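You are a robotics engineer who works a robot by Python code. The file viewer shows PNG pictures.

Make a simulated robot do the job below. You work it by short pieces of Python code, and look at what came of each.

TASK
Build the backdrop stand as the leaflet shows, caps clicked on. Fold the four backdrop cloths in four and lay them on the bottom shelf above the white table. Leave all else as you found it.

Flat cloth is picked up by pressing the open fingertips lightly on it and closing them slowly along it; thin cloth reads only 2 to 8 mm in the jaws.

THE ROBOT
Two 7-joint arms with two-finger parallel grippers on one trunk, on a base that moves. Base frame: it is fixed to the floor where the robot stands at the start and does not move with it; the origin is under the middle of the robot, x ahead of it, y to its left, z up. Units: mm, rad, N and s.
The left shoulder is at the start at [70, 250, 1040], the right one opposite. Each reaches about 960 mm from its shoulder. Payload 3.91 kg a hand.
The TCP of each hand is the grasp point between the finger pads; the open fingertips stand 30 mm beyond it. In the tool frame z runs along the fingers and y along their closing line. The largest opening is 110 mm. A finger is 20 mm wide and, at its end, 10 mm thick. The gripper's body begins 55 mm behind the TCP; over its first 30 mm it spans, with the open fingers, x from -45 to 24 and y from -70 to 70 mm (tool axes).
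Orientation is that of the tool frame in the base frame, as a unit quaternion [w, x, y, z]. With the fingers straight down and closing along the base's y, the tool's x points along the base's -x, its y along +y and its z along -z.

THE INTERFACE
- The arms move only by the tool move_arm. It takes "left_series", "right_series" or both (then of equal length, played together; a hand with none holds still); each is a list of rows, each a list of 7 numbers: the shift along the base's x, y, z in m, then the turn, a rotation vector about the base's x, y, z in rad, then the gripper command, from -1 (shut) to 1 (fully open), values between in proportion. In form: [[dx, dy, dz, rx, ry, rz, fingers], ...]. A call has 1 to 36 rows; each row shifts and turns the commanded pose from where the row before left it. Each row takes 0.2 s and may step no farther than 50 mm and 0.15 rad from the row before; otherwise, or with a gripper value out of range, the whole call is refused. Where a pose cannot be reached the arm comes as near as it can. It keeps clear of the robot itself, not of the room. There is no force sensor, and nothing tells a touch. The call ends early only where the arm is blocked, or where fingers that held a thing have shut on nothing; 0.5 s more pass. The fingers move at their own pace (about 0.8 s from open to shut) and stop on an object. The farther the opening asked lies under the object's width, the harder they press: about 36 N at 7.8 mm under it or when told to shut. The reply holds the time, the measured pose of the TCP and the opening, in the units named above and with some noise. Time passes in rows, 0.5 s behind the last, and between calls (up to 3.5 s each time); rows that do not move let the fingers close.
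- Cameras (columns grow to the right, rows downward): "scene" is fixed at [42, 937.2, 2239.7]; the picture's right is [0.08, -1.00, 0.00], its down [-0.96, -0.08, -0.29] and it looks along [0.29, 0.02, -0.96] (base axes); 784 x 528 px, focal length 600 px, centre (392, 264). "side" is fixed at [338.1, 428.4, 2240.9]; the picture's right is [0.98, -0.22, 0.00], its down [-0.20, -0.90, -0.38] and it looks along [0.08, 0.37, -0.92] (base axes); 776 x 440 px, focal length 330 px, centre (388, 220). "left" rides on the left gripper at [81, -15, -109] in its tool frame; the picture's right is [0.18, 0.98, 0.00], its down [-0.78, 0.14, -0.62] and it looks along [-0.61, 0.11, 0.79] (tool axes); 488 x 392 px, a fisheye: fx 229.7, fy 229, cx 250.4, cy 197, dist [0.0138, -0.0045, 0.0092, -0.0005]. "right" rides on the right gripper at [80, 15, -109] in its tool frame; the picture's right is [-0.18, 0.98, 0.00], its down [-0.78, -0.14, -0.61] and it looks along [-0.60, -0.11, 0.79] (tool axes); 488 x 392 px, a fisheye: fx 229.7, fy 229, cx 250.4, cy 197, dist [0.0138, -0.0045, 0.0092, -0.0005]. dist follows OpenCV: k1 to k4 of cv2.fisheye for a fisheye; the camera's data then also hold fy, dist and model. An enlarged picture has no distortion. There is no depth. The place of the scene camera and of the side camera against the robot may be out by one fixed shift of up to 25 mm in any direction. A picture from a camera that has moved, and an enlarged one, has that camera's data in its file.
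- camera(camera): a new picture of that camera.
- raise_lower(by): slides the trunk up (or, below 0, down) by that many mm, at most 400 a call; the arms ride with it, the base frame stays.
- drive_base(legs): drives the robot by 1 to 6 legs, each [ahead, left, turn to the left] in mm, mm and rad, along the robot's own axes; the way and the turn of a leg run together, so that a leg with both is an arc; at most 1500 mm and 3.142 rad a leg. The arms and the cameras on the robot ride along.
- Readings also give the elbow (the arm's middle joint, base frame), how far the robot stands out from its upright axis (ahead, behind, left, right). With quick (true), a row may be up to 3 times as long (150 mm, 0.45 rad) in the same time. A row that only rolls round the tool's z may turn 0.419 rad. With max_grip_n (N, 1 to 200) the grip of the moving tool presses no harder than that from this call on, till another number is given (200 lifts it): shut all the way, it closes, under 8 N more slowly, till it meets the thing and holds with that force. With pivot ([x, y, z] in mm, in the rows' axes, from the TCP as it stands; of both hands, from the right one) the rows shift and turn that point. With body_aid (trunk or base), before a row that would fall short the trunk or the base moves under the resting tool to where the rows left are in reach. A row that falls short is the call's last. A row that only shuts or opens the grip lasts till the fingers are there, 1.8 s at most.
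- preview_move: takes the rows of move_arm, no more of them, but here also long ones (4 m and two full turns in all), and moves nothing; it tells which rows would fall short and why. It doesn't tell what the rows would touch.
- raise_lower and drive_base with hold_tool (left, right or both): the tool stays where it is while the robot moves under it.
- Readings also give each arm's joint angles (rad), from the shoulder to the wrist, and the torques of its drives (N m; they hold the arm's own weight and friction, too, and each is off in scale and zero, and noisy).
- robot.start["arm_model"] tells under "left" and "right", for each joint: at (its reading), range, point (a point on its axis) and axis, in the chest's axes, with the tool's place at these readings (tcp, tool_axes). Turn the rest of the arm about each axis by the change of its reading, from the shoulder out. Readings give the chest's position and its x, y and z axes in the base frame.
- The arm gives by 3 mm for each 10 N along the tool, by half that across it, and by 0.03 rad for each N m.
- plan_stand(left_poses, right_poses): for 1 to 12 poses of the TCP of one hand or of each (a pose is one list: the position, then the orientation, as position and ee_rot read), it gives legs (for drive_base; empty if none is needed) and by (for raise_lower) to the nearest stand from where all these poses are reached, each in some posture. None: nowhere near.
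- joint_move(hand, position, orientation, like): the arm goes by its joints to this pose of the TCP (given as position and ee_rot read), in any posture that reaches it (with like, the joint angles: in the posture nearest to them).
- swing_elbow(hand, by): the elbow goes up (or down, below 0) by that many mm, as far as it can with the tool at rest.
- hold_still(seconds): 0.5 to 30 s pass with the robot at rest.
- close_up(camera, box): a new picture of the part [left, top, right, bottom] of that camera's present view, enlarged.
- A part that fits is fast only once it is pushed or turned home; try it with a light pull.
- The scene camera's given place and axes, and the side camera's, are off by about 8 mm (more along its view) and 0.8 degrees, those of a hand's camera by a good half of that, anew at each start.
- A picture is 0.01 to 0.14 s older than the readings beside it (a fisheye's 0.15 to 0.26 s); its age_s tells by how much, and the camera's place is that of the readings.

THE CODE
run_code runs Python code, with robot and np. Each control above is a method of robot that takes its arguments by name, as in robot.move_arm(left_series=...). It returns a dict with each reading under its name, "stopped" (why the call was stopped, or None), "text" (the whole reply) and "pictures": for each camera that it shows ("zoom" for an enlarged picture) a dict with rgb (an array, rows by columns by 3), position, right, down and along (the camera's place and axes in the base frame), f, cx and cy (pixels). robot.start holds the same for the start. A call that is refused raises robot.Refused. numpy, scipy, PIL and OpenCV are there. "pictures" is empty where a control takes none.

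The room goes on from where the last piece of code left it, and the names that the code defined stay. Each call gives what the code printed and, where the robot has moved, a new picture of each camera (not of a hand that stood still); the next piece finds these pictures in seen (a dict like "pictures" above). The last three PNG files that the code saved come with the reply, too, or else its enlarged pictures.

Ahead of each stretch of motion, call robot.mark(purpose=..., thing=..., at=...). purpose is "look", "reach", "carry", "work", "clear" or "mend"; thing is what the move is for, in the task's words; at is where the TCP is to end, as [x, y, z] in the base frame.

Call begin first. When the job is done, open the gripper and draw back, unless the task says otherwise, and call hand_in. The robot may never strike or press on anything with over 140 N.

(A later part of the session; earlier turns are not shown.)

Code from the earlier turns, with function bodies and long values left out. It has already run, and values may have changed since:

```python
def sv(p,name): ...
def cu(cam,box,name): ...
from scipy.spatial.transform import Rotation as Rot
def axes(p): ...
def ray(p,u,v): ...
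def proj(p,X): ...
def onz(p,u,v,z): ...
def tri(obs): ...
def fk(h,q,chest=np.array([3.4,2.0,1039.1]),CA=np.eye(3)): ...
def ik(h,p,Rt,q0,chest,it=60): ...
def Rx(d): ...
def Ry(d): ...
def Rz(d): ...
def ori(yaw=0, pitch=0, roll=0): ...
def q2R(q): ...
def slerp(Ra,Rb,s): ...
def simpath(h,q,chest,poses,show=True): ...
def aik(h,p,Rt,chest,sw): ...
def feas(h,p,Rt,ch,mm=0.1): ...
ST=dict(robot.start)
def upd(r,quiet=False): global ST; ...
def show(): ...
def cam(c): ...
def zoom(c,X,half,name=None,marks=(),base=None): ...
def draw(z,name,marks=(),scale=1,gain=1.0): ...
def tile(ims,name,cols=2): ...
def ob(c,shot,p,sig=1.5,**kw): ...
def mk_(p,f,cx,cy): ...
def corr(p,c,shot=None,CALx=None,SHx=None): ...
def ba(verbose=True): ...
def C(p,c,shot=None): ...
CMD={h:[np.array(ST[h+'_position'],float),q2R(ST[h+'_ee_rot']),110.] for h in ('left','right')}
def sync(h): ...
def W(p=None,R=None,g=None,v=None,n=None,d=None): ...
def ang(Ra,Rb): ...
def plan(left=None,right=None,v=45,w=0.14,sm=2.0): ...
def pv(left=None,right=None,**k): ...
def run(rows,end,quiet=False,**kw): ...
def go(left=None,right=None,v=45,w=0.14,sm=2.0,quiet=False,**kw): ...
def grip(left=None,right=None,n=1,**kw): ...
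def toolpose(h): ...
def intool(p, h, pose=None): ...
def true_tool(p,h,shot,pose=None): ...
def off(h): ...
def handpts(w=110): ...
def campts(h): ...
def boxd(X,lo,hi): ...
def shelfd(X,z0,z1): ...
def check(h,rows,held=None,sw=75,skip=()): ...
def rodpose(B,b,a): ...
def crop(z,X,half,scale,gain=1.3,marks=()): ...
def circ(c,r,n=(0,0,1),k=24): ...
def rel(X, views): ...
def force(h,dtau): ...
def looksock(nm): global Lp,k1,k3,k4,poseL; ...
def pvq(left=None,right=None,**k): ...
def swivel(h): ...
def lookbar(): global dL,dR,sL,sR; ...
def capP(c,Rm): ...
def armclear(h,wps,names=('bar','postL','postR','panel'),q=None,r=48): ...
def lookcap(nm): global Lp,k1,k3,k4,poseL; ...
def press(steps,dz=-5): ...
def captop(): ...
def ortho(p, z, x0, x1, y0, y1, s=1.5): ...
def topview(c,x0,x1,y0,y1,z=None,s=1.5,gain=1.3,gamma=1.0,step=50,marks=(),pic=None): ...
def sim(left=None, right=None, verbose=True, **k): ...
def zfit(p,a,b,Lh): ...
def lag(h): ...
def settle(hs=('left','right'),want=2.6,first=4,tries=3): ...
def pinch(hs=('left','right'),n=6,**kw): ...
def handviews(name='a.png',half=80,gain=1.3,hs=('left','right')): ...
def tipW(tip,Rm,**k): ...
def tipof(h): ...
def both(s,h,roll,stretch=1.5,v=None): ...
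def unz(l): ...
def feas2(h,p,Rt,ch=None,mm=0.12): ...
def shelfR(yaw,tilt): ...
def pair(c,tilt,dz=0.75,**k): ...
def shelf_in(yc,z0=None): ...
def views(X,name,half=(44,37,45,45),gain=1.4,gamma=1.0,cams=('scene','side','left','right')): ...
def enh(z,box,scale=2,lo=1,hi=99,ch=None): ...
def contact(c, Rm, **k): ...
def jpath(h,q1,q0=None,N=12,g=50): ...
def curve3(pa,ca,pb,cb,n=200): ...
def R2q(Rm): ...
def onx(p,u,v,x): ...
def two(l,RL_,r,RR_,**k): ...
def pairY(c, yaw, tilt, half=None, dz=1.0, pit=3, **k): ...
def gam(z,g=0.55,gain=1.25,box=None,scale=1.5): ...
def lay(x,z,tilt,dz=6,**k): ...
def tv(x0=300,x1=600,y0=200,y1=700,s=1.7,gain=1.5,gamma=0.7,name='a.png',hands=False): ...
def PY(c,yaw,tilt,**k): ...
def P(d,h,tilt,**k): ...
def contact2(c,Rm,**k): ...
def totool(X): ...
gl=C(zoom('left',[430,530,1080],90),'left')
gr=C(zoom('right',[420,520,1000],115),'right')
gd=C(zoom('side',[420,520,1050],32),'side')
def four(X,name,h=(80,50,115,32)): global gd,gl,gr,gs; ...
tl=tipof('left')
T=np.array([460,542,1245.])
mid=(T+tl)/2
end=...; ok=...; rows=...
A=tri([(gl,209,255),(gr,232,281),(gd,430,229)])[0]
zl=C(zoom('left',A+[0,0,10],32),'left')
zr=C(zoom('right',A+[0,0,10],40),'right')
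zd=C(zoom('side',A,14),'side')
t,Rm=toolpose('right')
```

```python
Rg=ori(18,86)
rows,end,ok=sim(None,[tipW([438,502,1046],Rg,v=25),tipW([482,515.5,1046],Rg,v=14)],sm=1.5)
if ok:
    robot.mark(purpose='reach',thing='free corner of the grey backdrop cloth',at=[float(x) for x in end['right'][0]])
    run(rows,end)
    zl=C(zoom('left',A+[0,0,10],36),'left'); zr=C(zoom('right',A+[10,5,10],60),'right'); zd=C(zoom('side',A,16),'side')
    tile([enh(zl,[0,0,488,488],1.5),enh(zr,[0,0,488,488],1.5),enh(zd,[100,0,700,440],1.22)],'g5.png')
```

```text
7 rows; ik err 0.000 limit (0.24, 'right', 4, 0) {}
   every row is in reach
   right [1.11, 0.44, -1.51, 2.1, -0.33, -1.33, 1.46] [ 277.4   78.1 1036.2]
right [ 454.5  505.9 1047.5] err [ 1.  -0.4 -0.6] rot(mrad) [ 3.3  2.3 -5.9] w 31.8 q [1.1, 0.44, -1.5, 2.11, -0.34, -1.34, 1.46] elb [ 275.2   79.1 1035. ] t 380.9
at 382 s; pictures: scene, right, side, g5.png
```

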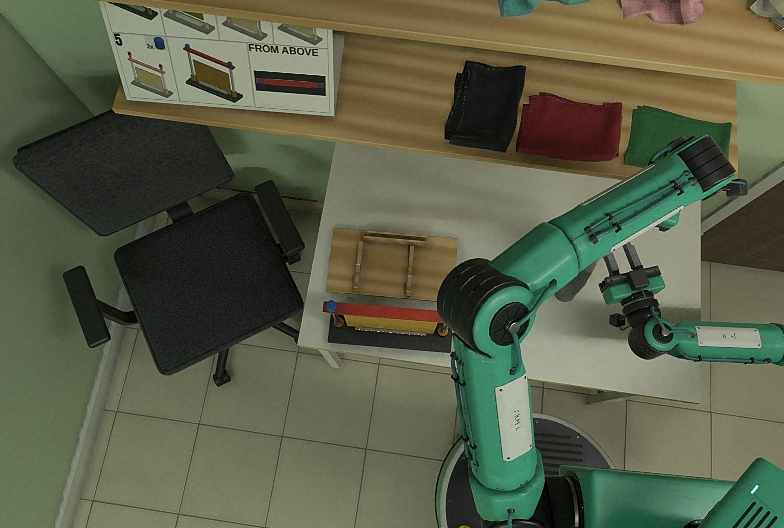

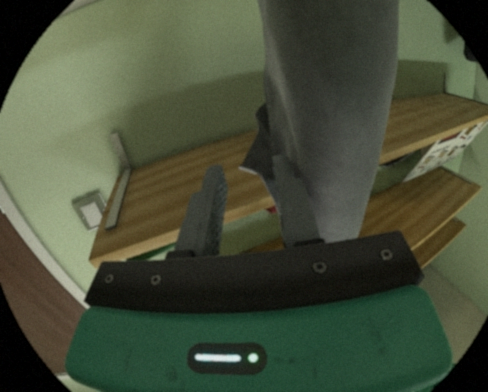

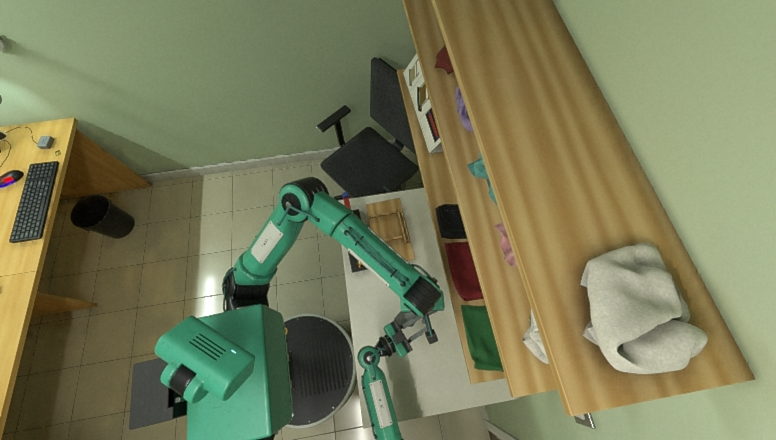

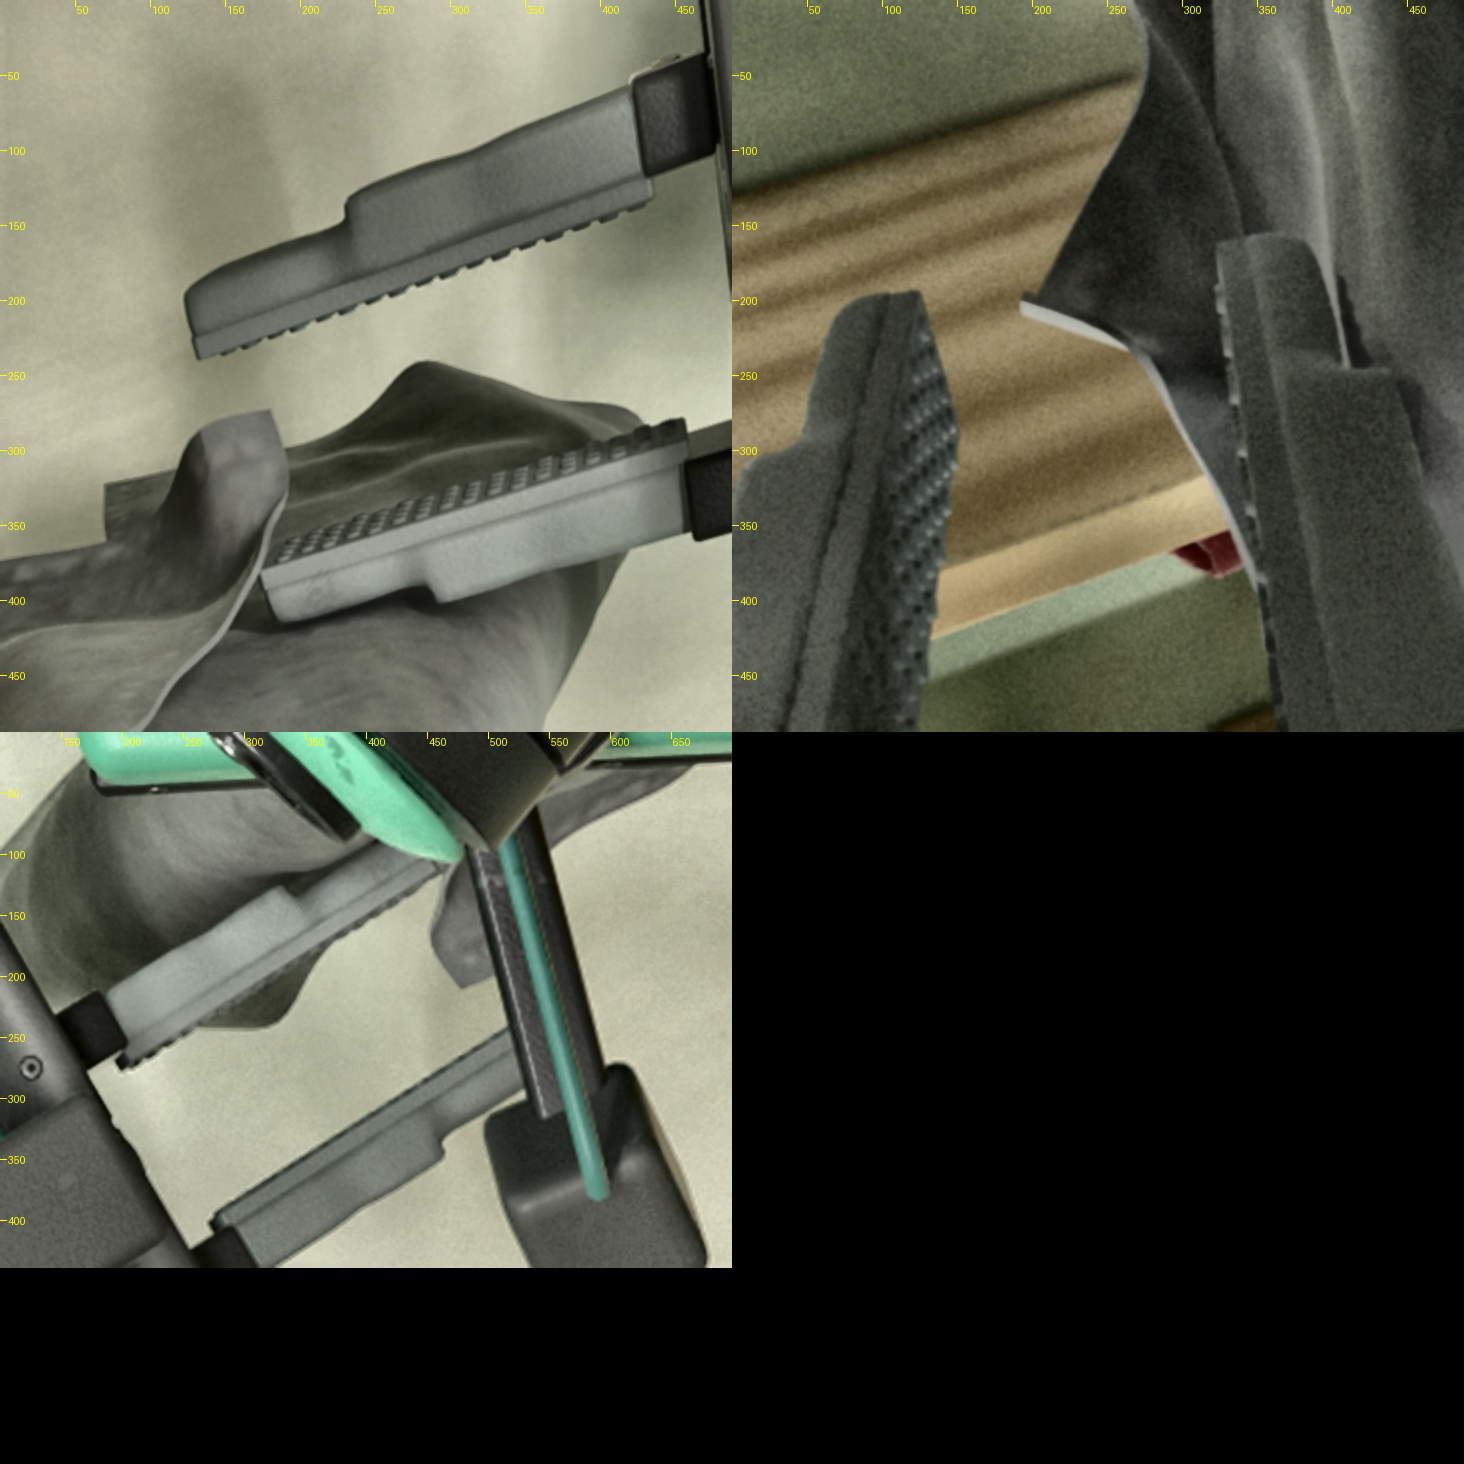

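```python
t,Rm=toolpose('right')
def toT(X): return np.round(Rm.T@(np.array(X)+[4,3,0]-t),1)
X,_=tri([(zl,180,273),(zr,193,210)]); print(X,_,toT(X))
e=curve3(zl,[(180,273),(192,320),(170,375),(145,425)],zr,[(193,210),(270,235),(330,345),(352,390),(370,470)])
for x in e: print(toT(x))
for uv in [(132,240),(174,381)]: print(toT(onz(zl,*uv,1056)))
for uv in [(130,292),(115,340),(95,362),(0,380)]: print(toT(onz(zl,*uv,1030)))
```

```text
[ 474.3  504.9 1036.4] [2.3, 2.3] [ 9.4 -5.4 24. ]
(180, 273) [ 473.7  506.9 1038.8] [0.0, 0.0] 18
(192, 320) [ 469.3  516.  1050.9] [0.0, 0.0] 76
(170, 375) [ 472.5  523.7 1077.8] [0.0, 0.0] 142
(145, 425) [ 475.7  527.8 1107.2] [0.6, 0.6] 199
[ 7.  -3.3 23.9]
[-4.9  6.8 21.6]
[-32.1  13.3  25.1]
[-61.7  16.3  27.3]
[-10.7 -15.5  30. ]
[-10.5  18.8  29.3]
[14.7 -2.1 40.3]
[14.1  8.2 48.2]
[13.6 12.  55.7]
[11.6  8.5 84.5]
at 382 s; pictures: none, as the robot has not moved
```

```python
d=Rg@np.array([0.,-2.5,19])
go(None,[W(d=d,v=10)],sm=1)
zl=C(zoom('left',A+[10,0,10],36),'left'); zr=C(zoom('right',A+[22,5,10],60),'right')
tile([enh(zl,[0,0,488,488],1.5),enh(zr,[0,0,488,488],1.5)],'g6.png')
```

```text
right [ 472.7  510.1 1046.3] err [ 0.4  0.4 -0.5] rot(mrad) [ 3.3  2.3 -5.9] w 31.8 q [1.11, 0.43, -1.49, 2.06, -0.33, -1.29, 1.46] elb [ 277.2   83.  1036. ] t 383.9
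at 385 s; pictures: scene, right, side, g6.png
```

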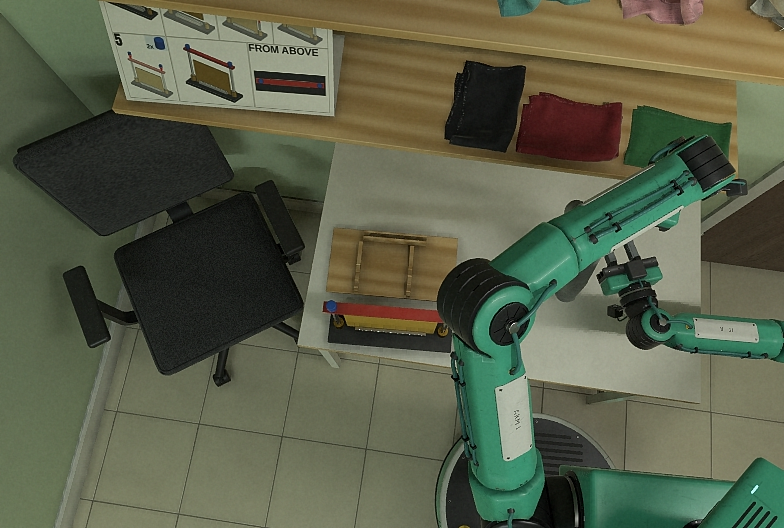

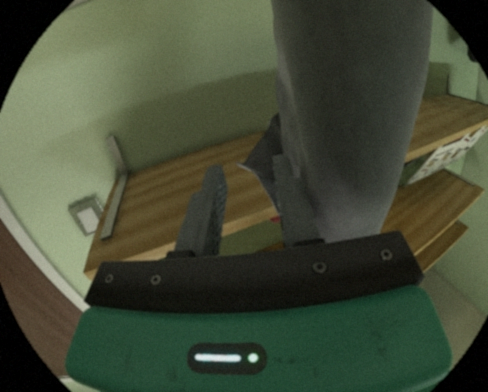

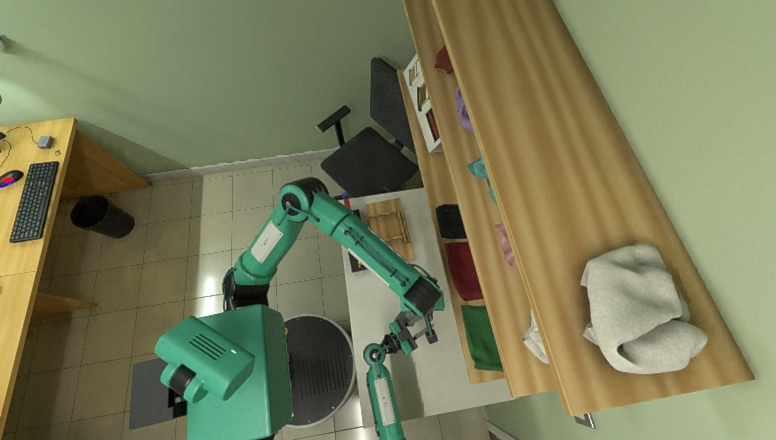

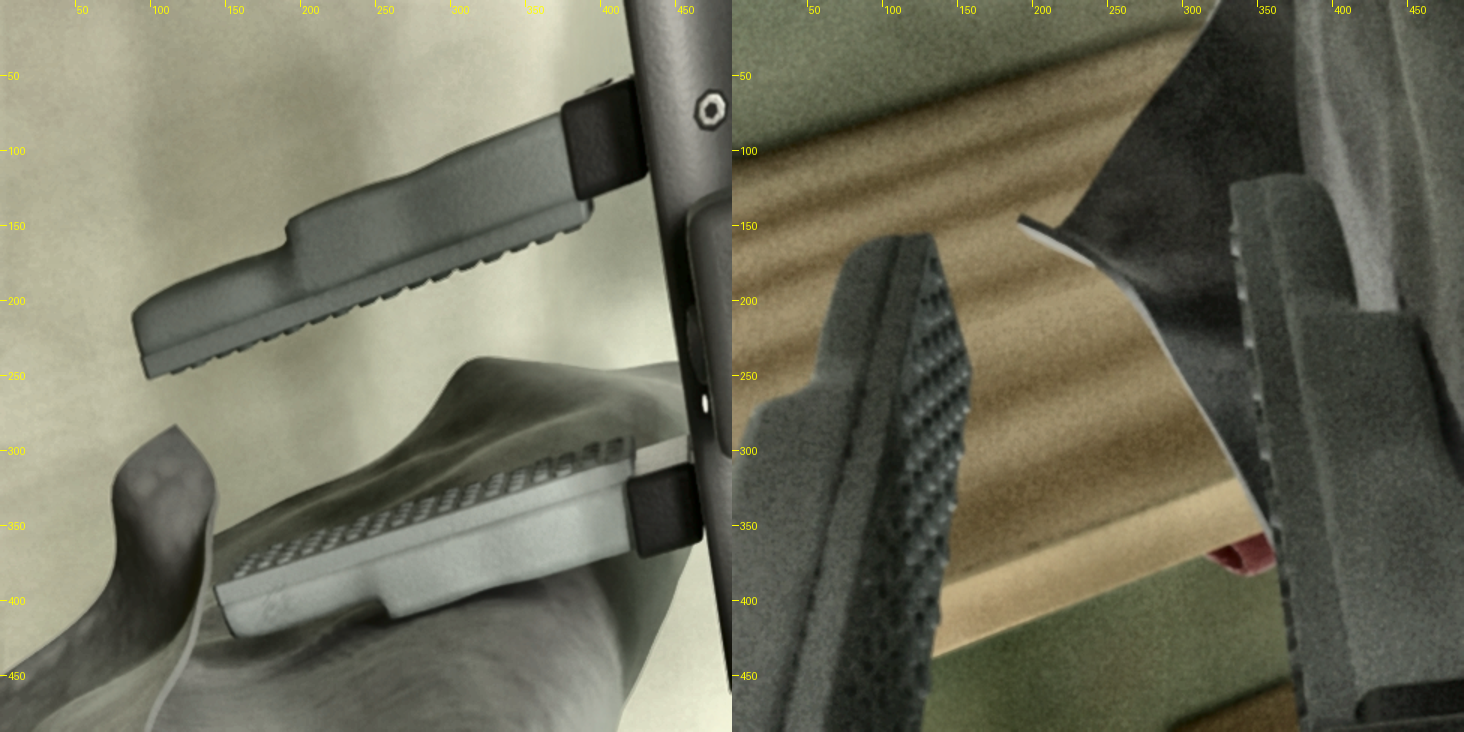

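```python
tr=tipof('right'); tl=tipof('left'); print(tr,tl)
Rg2=ori(34,86)
rows,end,ok=sim([tipW(tl,Ry(-6)@ori(60,0))],[tipW(tr+[0,-3,0],Rg2)],sm=1.5,w=0.08)
if ok:
    run(rows,end); upd(robot.hold_still(seconds=0.5),quiet=True)
    zl=C(zoom('left',A+[10,0,10],40),'left'); zr=C(zoom('right',A+[22,5,10],60),'right')
    tile([enh(zl,[0,0,488,488],1.5),enh(zr,[0,0,488,488],1.5)],'g7.png')
```

```text
[ 500.8  519.  1044.7] [ 460.  542. 1245.]
6 rows; ik err 0.000 limit (0.45, 'right', 4, 4) {}
   every row is in reach
   left [2.38, 0.32, -2.05, 1.51, 2.26, -1.44, 2.03] [ 216.1  839.3 1475.2]
   right [1.15, 0.58, -1.51, 2.06, -0.28, -0.88, 1.49] [ 261.7   27.2 1061.7]
left [ 457.2  544.3 1274.1] err [ 0.3  2.3 -0.7] rot(mrad) [-3.2  5.9  3.6] w 1.2 q [2.38, 0.33, -2.03, 1.52, 2.25, -1.46, 2.04] elb [ 214.9  845.  1473.1] t 387.8
right [ 476.8  499.1 1045.9] err [ 0.8 -0.1 -0.9] rot(mrad) [ 3.1  0.6 -7.8] w 31.8 q [1.17, 0.59, -1.52, 2.07, -0.29, -0.89, 1.51] elb [ 261.1   26.9 1066. ] t 387.8
at 389 s; pictures: scene, right, left, side, g7.png
```

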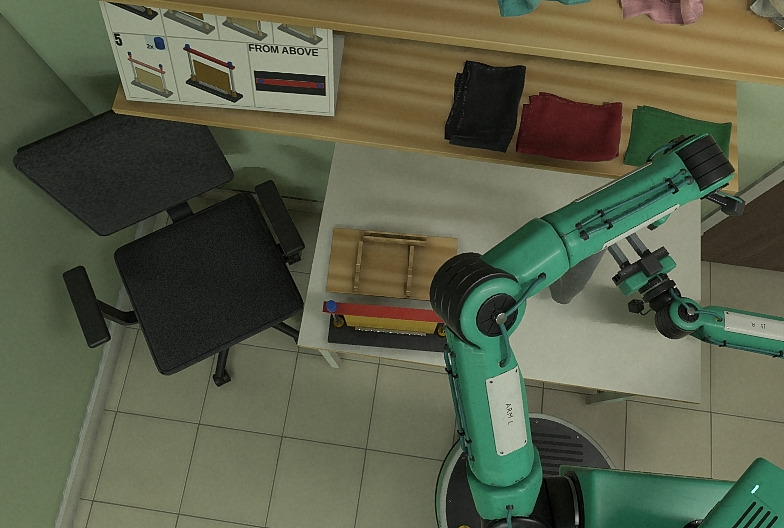

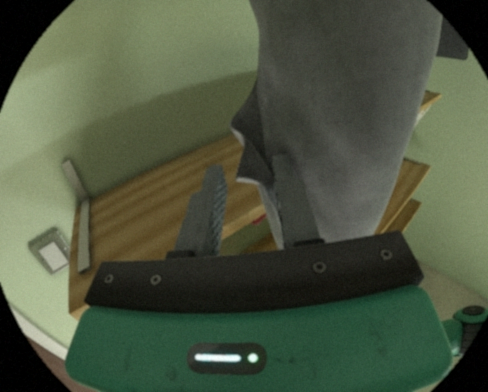

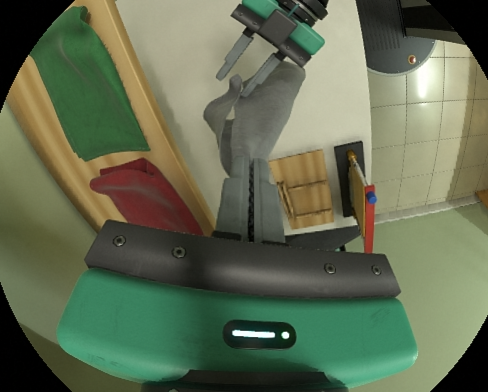

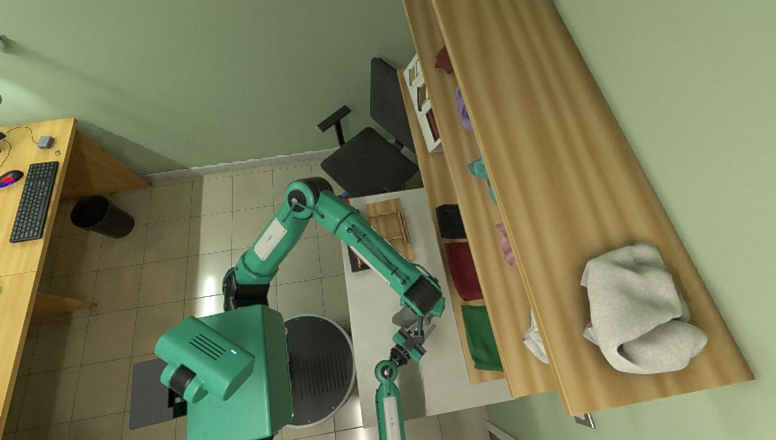

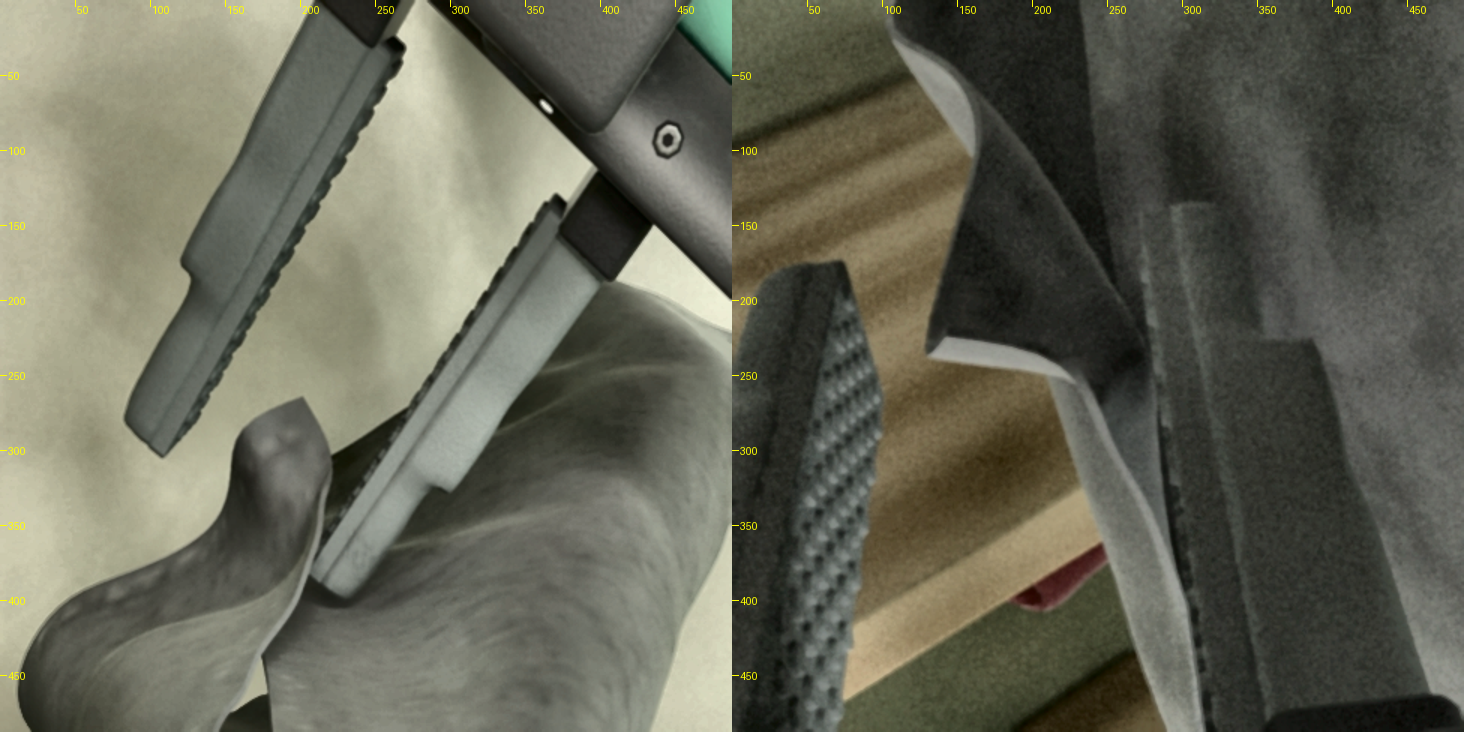

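```python
t,Rm=toolpose('right')
X,_=tri([(zl,201,265),(zr,131,238)]); print(X,_,toT(X))
e=curve3(zl,[(201,265),(220,310),(212,365),(190,415)],zr,[(131,238),(228,252),(270,330),(305,420),(315,488)])
for x in e: print(toT(x))
for uv in [(108,304),(207,380)]: print(toT(onz(zl,*uv,1056)))
for uv in [(160,290),(150,335),(110,368),(50,390)]: print(toT(onz(zl,*uv,1032)))
```

```text
[ 483.7  496.8 1034.7] [4.7, 4.7] [10.6 -5.5 10.3]
(201, 265) [ 481.2  500.7 1038.4] [0.0, 0.0] 37
(220, 310) [ 475.   509.8 1066. ] [0.0, 0.0] 135
(212, 365) [ 476.8  515.2 1097. ] [1.7, 1.7] 198
(190, 415) [ 485.2  522.  1106.4] [2.7, 2.7] 194
[ 7.  -0.9 10.1]
[-20.6  10.2   8. ]
[-51.8  13.8  10.4]
[-61.9  14.8  20.5]
[-12.1 -16.5  29.6]
[-11.9  18.1  28.7]
[12.3 -7.3 25.1]
[11.5 -2.9 37.5]
[10.3 -8.1 53.6]
[  9.1 -20.4  71.6]
at 389 s; pictures: none, as the robot has not moved
```

```python
robot.mark(purpose='reach',thing='free corner of the grey backdrop cloth',at=[float(x) for x in CMD['right'][0]])
pinch(hs=('right',),n=4)
zl=C(zoom('left',A+[10,0,10],40),'left'); zr=C(zoom('right',A+[22,5,10],60),'right')
tile([enh(zl,[0,0,488,488],1.5),enh(zr,[0,0,488,488],1.5)],'g8.png')
```

```text
right [ 476.4  499.3 1046.2] err [ 0.4  0.1 -0.6] rot(mrad) [-3.9  4.3 -7.6] w 2.4 q [1.18, 0.59, -1.52, 2.07, -0.28, -0.89, 1.5] elb [ 262.   28. 1068.] t 396.0
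at 396 s; pictures: scene, right, side, g8.png
```

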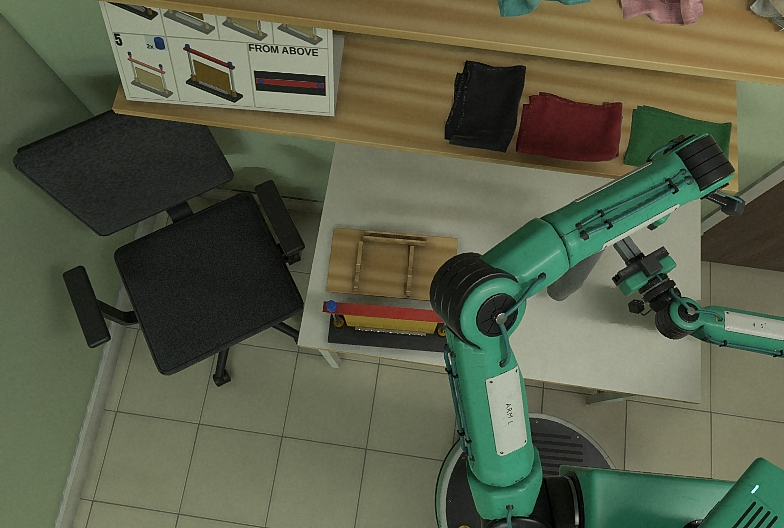

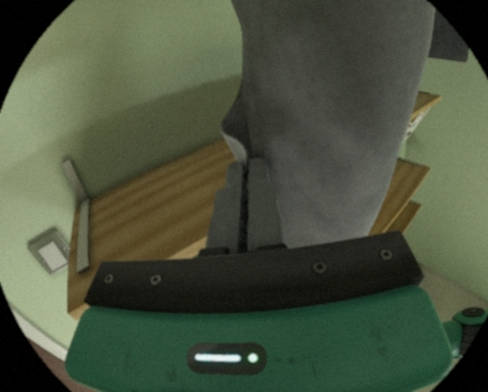

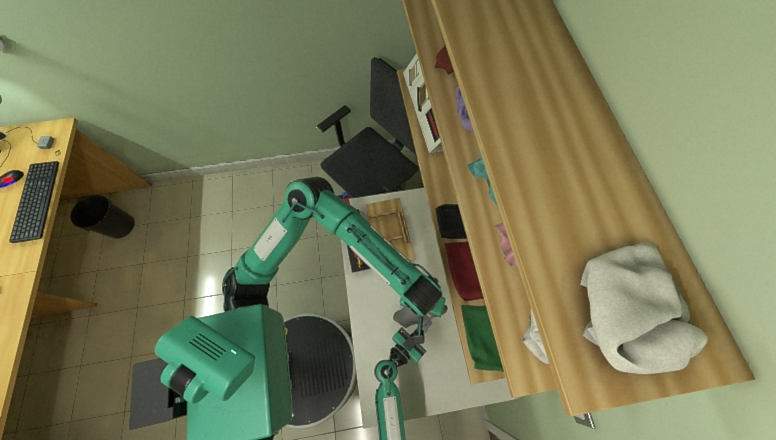

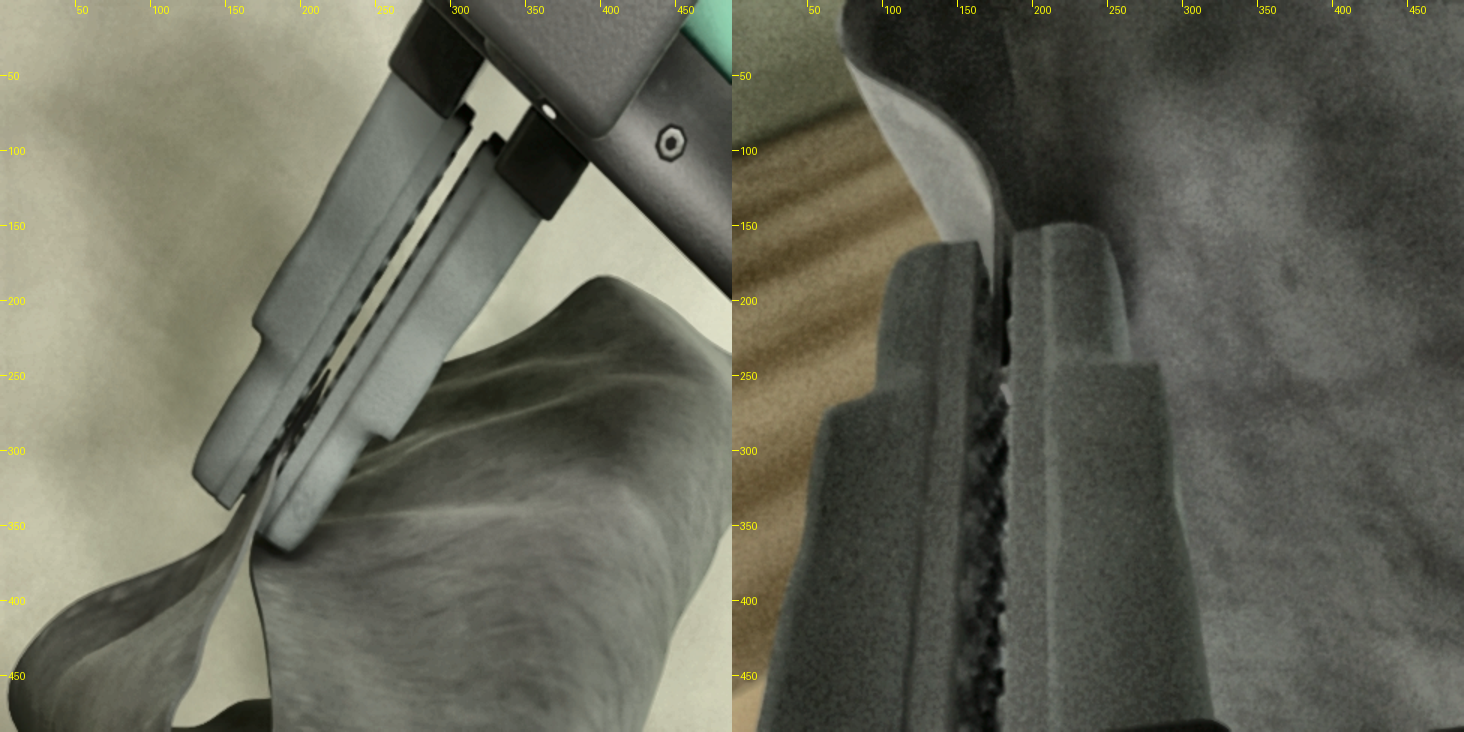

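```python
L=[tipW([440,545,1240],Ry(-6)@ori(8,0)),tipW([400,540,1222],Ry(-5)@ori(-52,0)),tipW([350,525,1197],Ry(-3)@ori(-114,0)),tipW([303,512,1176],ori(-178,-2))]
Rr=[tipW([464,470,1062],ori(55,70)),tipW([412,405,1090],ori(75,48)),tipW([352,340,1132],ori(87,24)),tipW([300,309,1174],ori(90,4))]
rows,end,ok=sim(L,Rr)
```

```text
32 rows; ik err 0.054 limit (0.02, 'right', 3, 12) {}
   every row is in reach
   left [1.94, 0.43, -1.42, 1.98, 1.97, -1.71, -1.5] [ 291.2  877.8 1338.8]
   right [2.85, 0.5, -2.54, 2.13, -0.59, 1.08, 2.39] [  63.    47.2 1536.3]
at 396 s; pictures: scene, side
```

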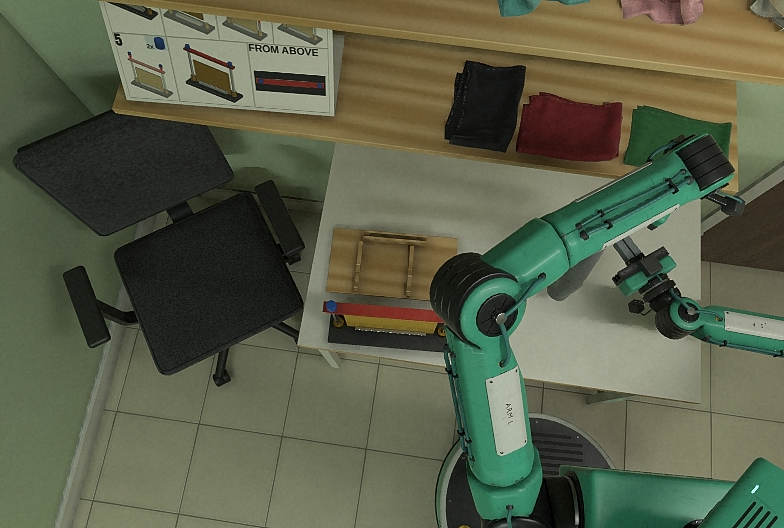

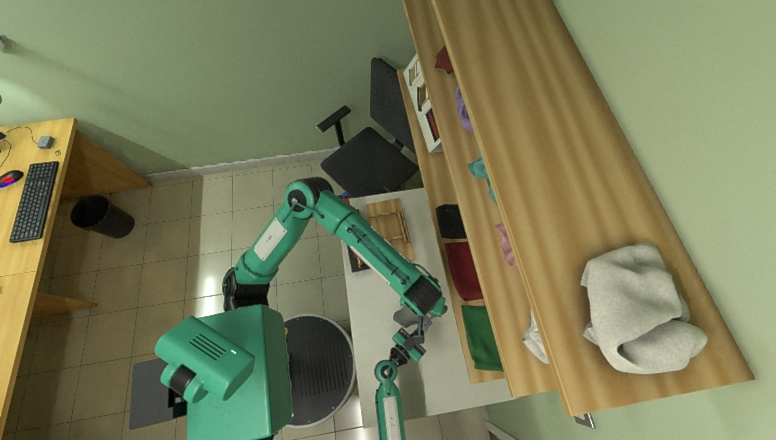

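```python
def qpath(h,wps,**k):
    rows,end=plan(**{h:wps},**k); p,Rm=CMD[h][0].copy(),CMD[h][1].copy(); q=np.array(ST[h+'_joint angles']); ch=np.array(ST['chest position'])
    for i,x in enumerate(rows[h]):
        p=p+np.array(x[:3])*1000; Rm=Rot.from_rotvec(x[3:6]).as_matrix()@Rm; q,e,pts=ik(h,p,Rm,q,ch)
        if i%2==0 or i==len(rows[h])-1: print(i,np.round(q,2).tolist(),round(e,3),np.round(pts[3]))
Rr=[tipW([464,470,1062],ori(38,62)),tipW([412,405,1090],ori(52,40)),tipW([352,340,1132],ori(72,20)),tipW([300,309,1174],ori(90,4))]
qpath('right',Rr)
print(feas2('right',Rr[-1]['p'],Rr[-1]['R']))
rows,end,ok=sim(L,Rr)
```

```text
0 [1.2, 0.6, -1.54, 2.08, -0.21, -0.89, 1.48] 0.0 [ 265.   22. 1077.]
2 [1.41, 0.67, -1.6, 2.17, 0.23, -0.9, 1.33] 0.0 [ 266.   -4. 1147.]
4 [1.67, 0.76, -1.7, 2.21, 0.76, -0.84, 1.08] 0.0 [ 248.  -31. 1227.]
6 [1.9, 0.83, -1.81, 2.2, 1.34, -0.81, 0.63] 0.0 [ 214.  -54. 1287.]
8 [2.02, 0.88, -1.8, 2.17, 1.74, -0.99, 0.22] 0.0 [ 191.  -66. 1312.]
10 [2.09, 0.89, -1.77, 2.13, 1.96, -1.24, -0.05] 0.0 [ 179.  -69. 1329.]
12 [2.16, 0.86, -1.74, 2.13, 2.07, -1.46, -0.22] 0.0 [ 177.  -60. 1352.]
14 [2.2, 0.84, -1.73, 2.13, 2.11, -1.56, -0.3] 0.0 [ 175.  -54. 1364.]
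{'+': [(100, 135)], '-': [(80, 135)]}
32 rows; ik err 0.000 limit (0.3, 'right', 4, 10) {}
   every row is in reach
   left [1.94, 0.43, -1.42, 1.98, 1.97, -1.71, -1.5] [ 291.2  877.8 1338.8]
   right [2.16, 0.84, -1.67, 2.13, 2.1, -1.58, -0.28] [ 181.   -54.9 1353.9]
at 396 s; pictures: scene, side
```

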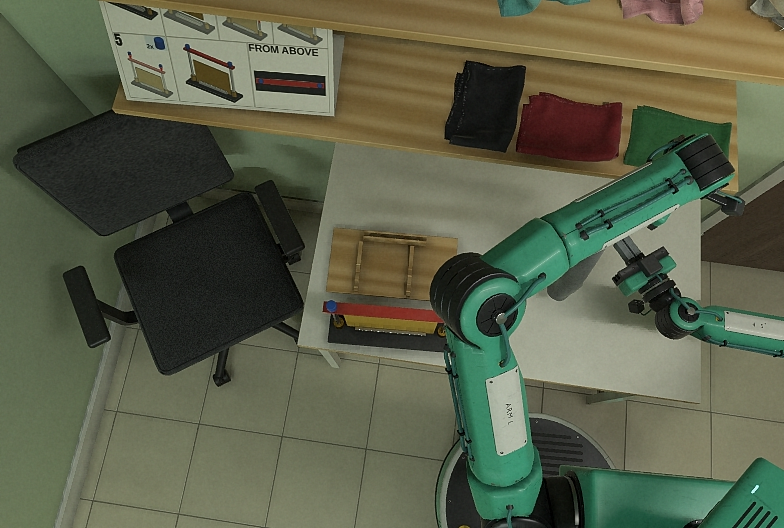

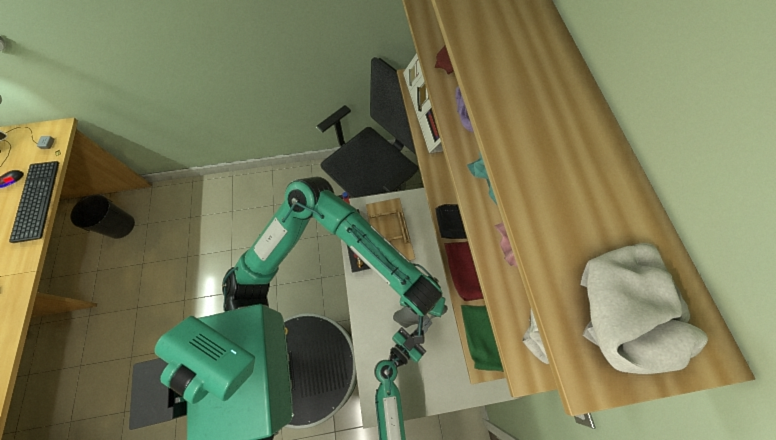

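```python
robot.mark(purpose='work',thing='grey backdrop cloth (spread by its two corners)',at=[float(x) for x in end['right'][0]])
run(rows,end)
v_=views(np.array([300,410,1120.]),'g9.png',half=(75,50,150,150),gain=1.3)
```

```text
left [ 302.2  514.3 1205.1] err [ 0.2  2.3 -0.9] rot(mrad) [ 1.3 -1.1  5.1] w 1.1 q [1.94, 0.43, -1.41, 1.99, 1.97, -1.71, -1.49] elb [ 288.9  881.1 1338. ] t 404.0
right [ 300.   307.1 1203.5] err [ 0.   0.2 -0.4] rot(mrad) [-0.5 -1.4 -1.5] w 2.5 q [2.16, 0.85, -1.66, 2.14, 2.1, -1.59, -0.27] elb [ 178.1  -53.9 1354.2] t 404.0
at 406 s; pictures: scene, right, left, side, g9.png
```

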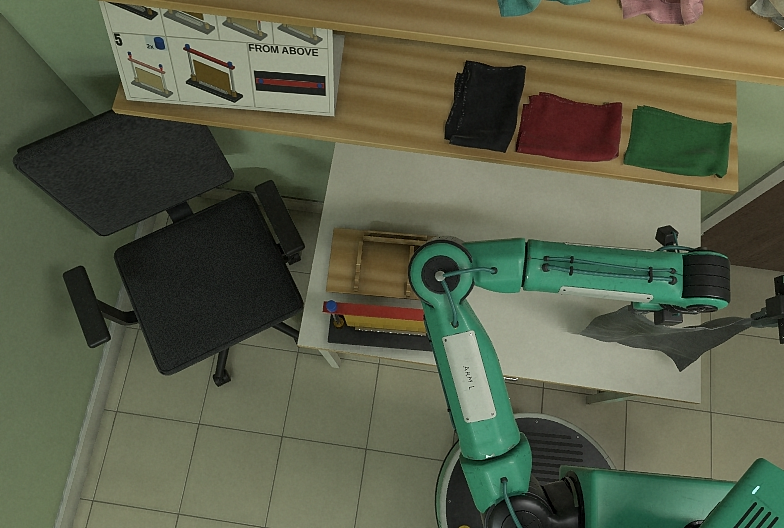

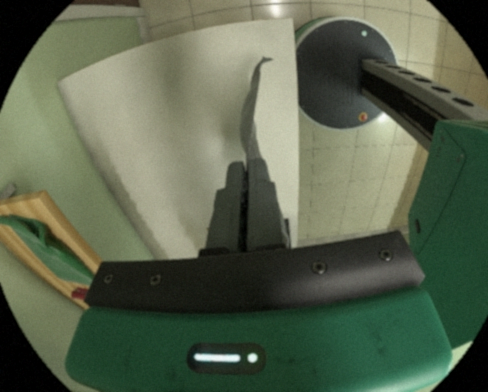

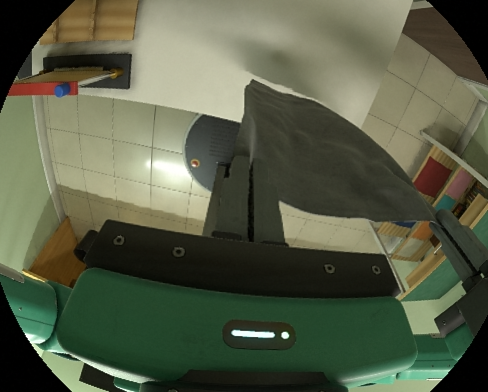

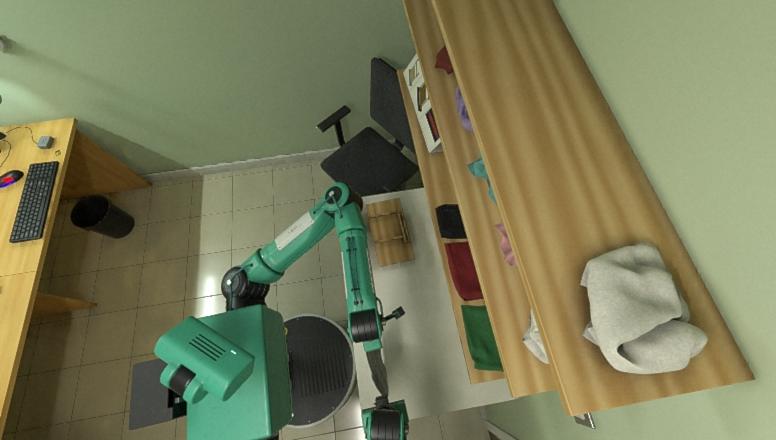

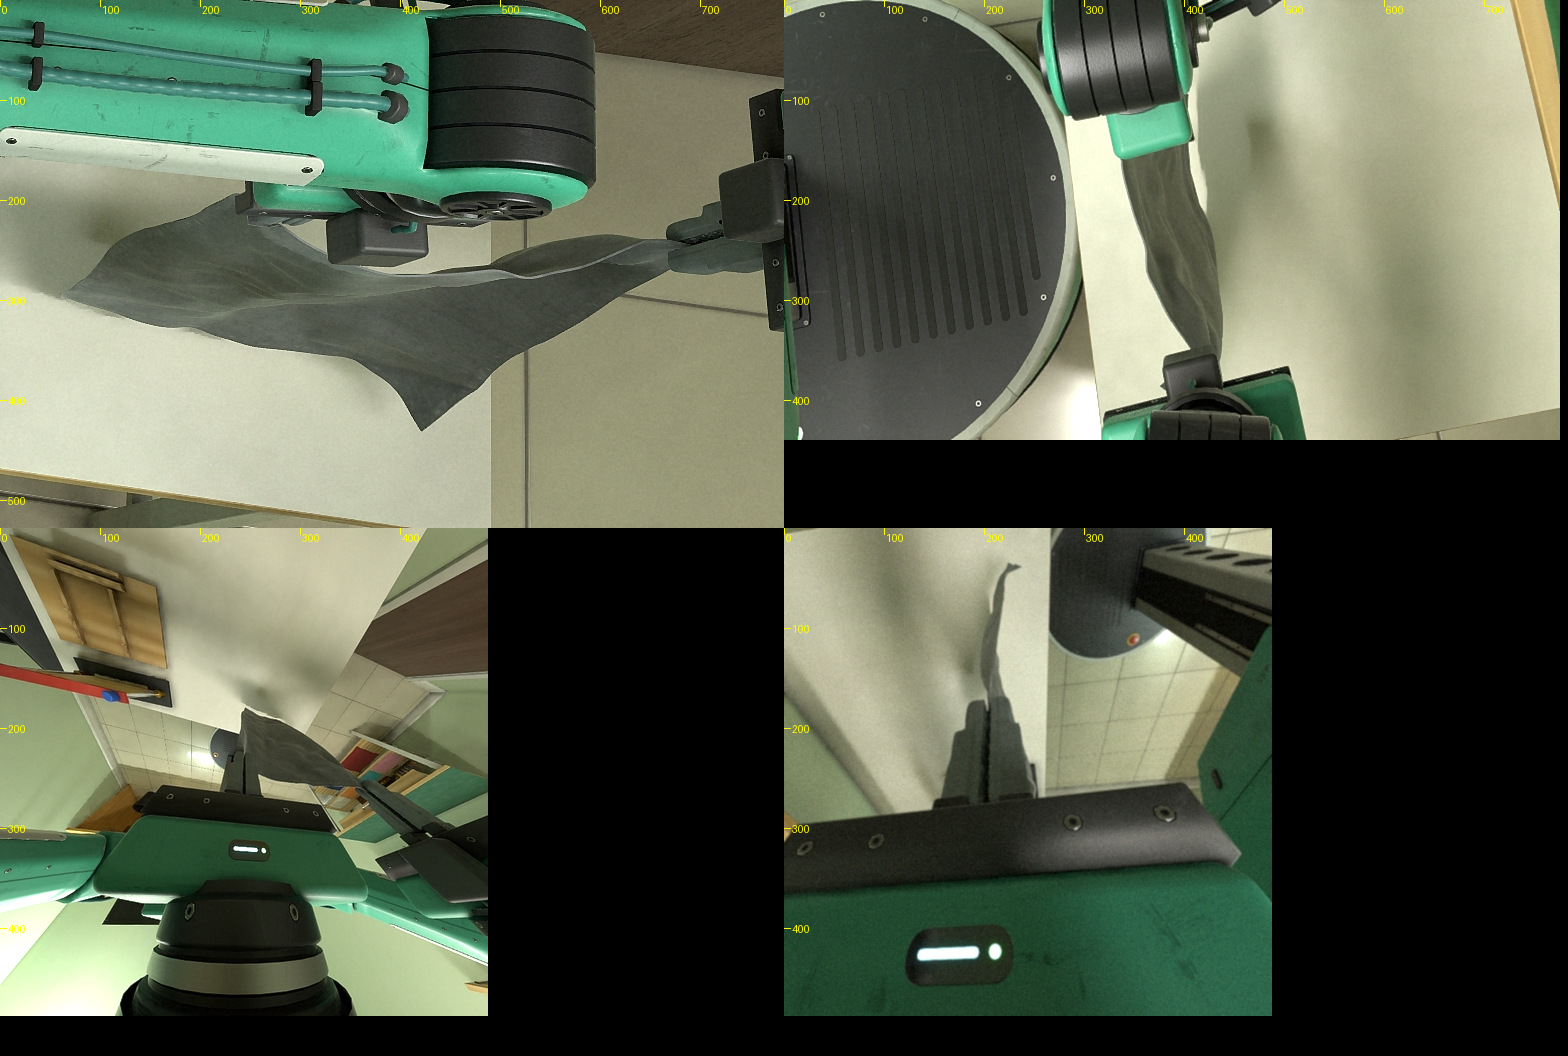

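```python
zl=C(zoom('left',tipof('left')+[0,-25,-10],75),'left'); pl=C(cam('left'),'left'); pr=C(cam('right'),'right'); zs=v_['scene']
zr=C(zoom('right',np.array([300,300,850.]),60),'right')
tile([enh(zl,[0,0,488,488],1.6),enh(pl,[180,40,488,300],2.5),enh(zr,[0,0,488,488],1.6),enh(zs,[0,100,784,500],1.0)],'g10.png')
```

```text
at 406 s; pictures: g10.png
```

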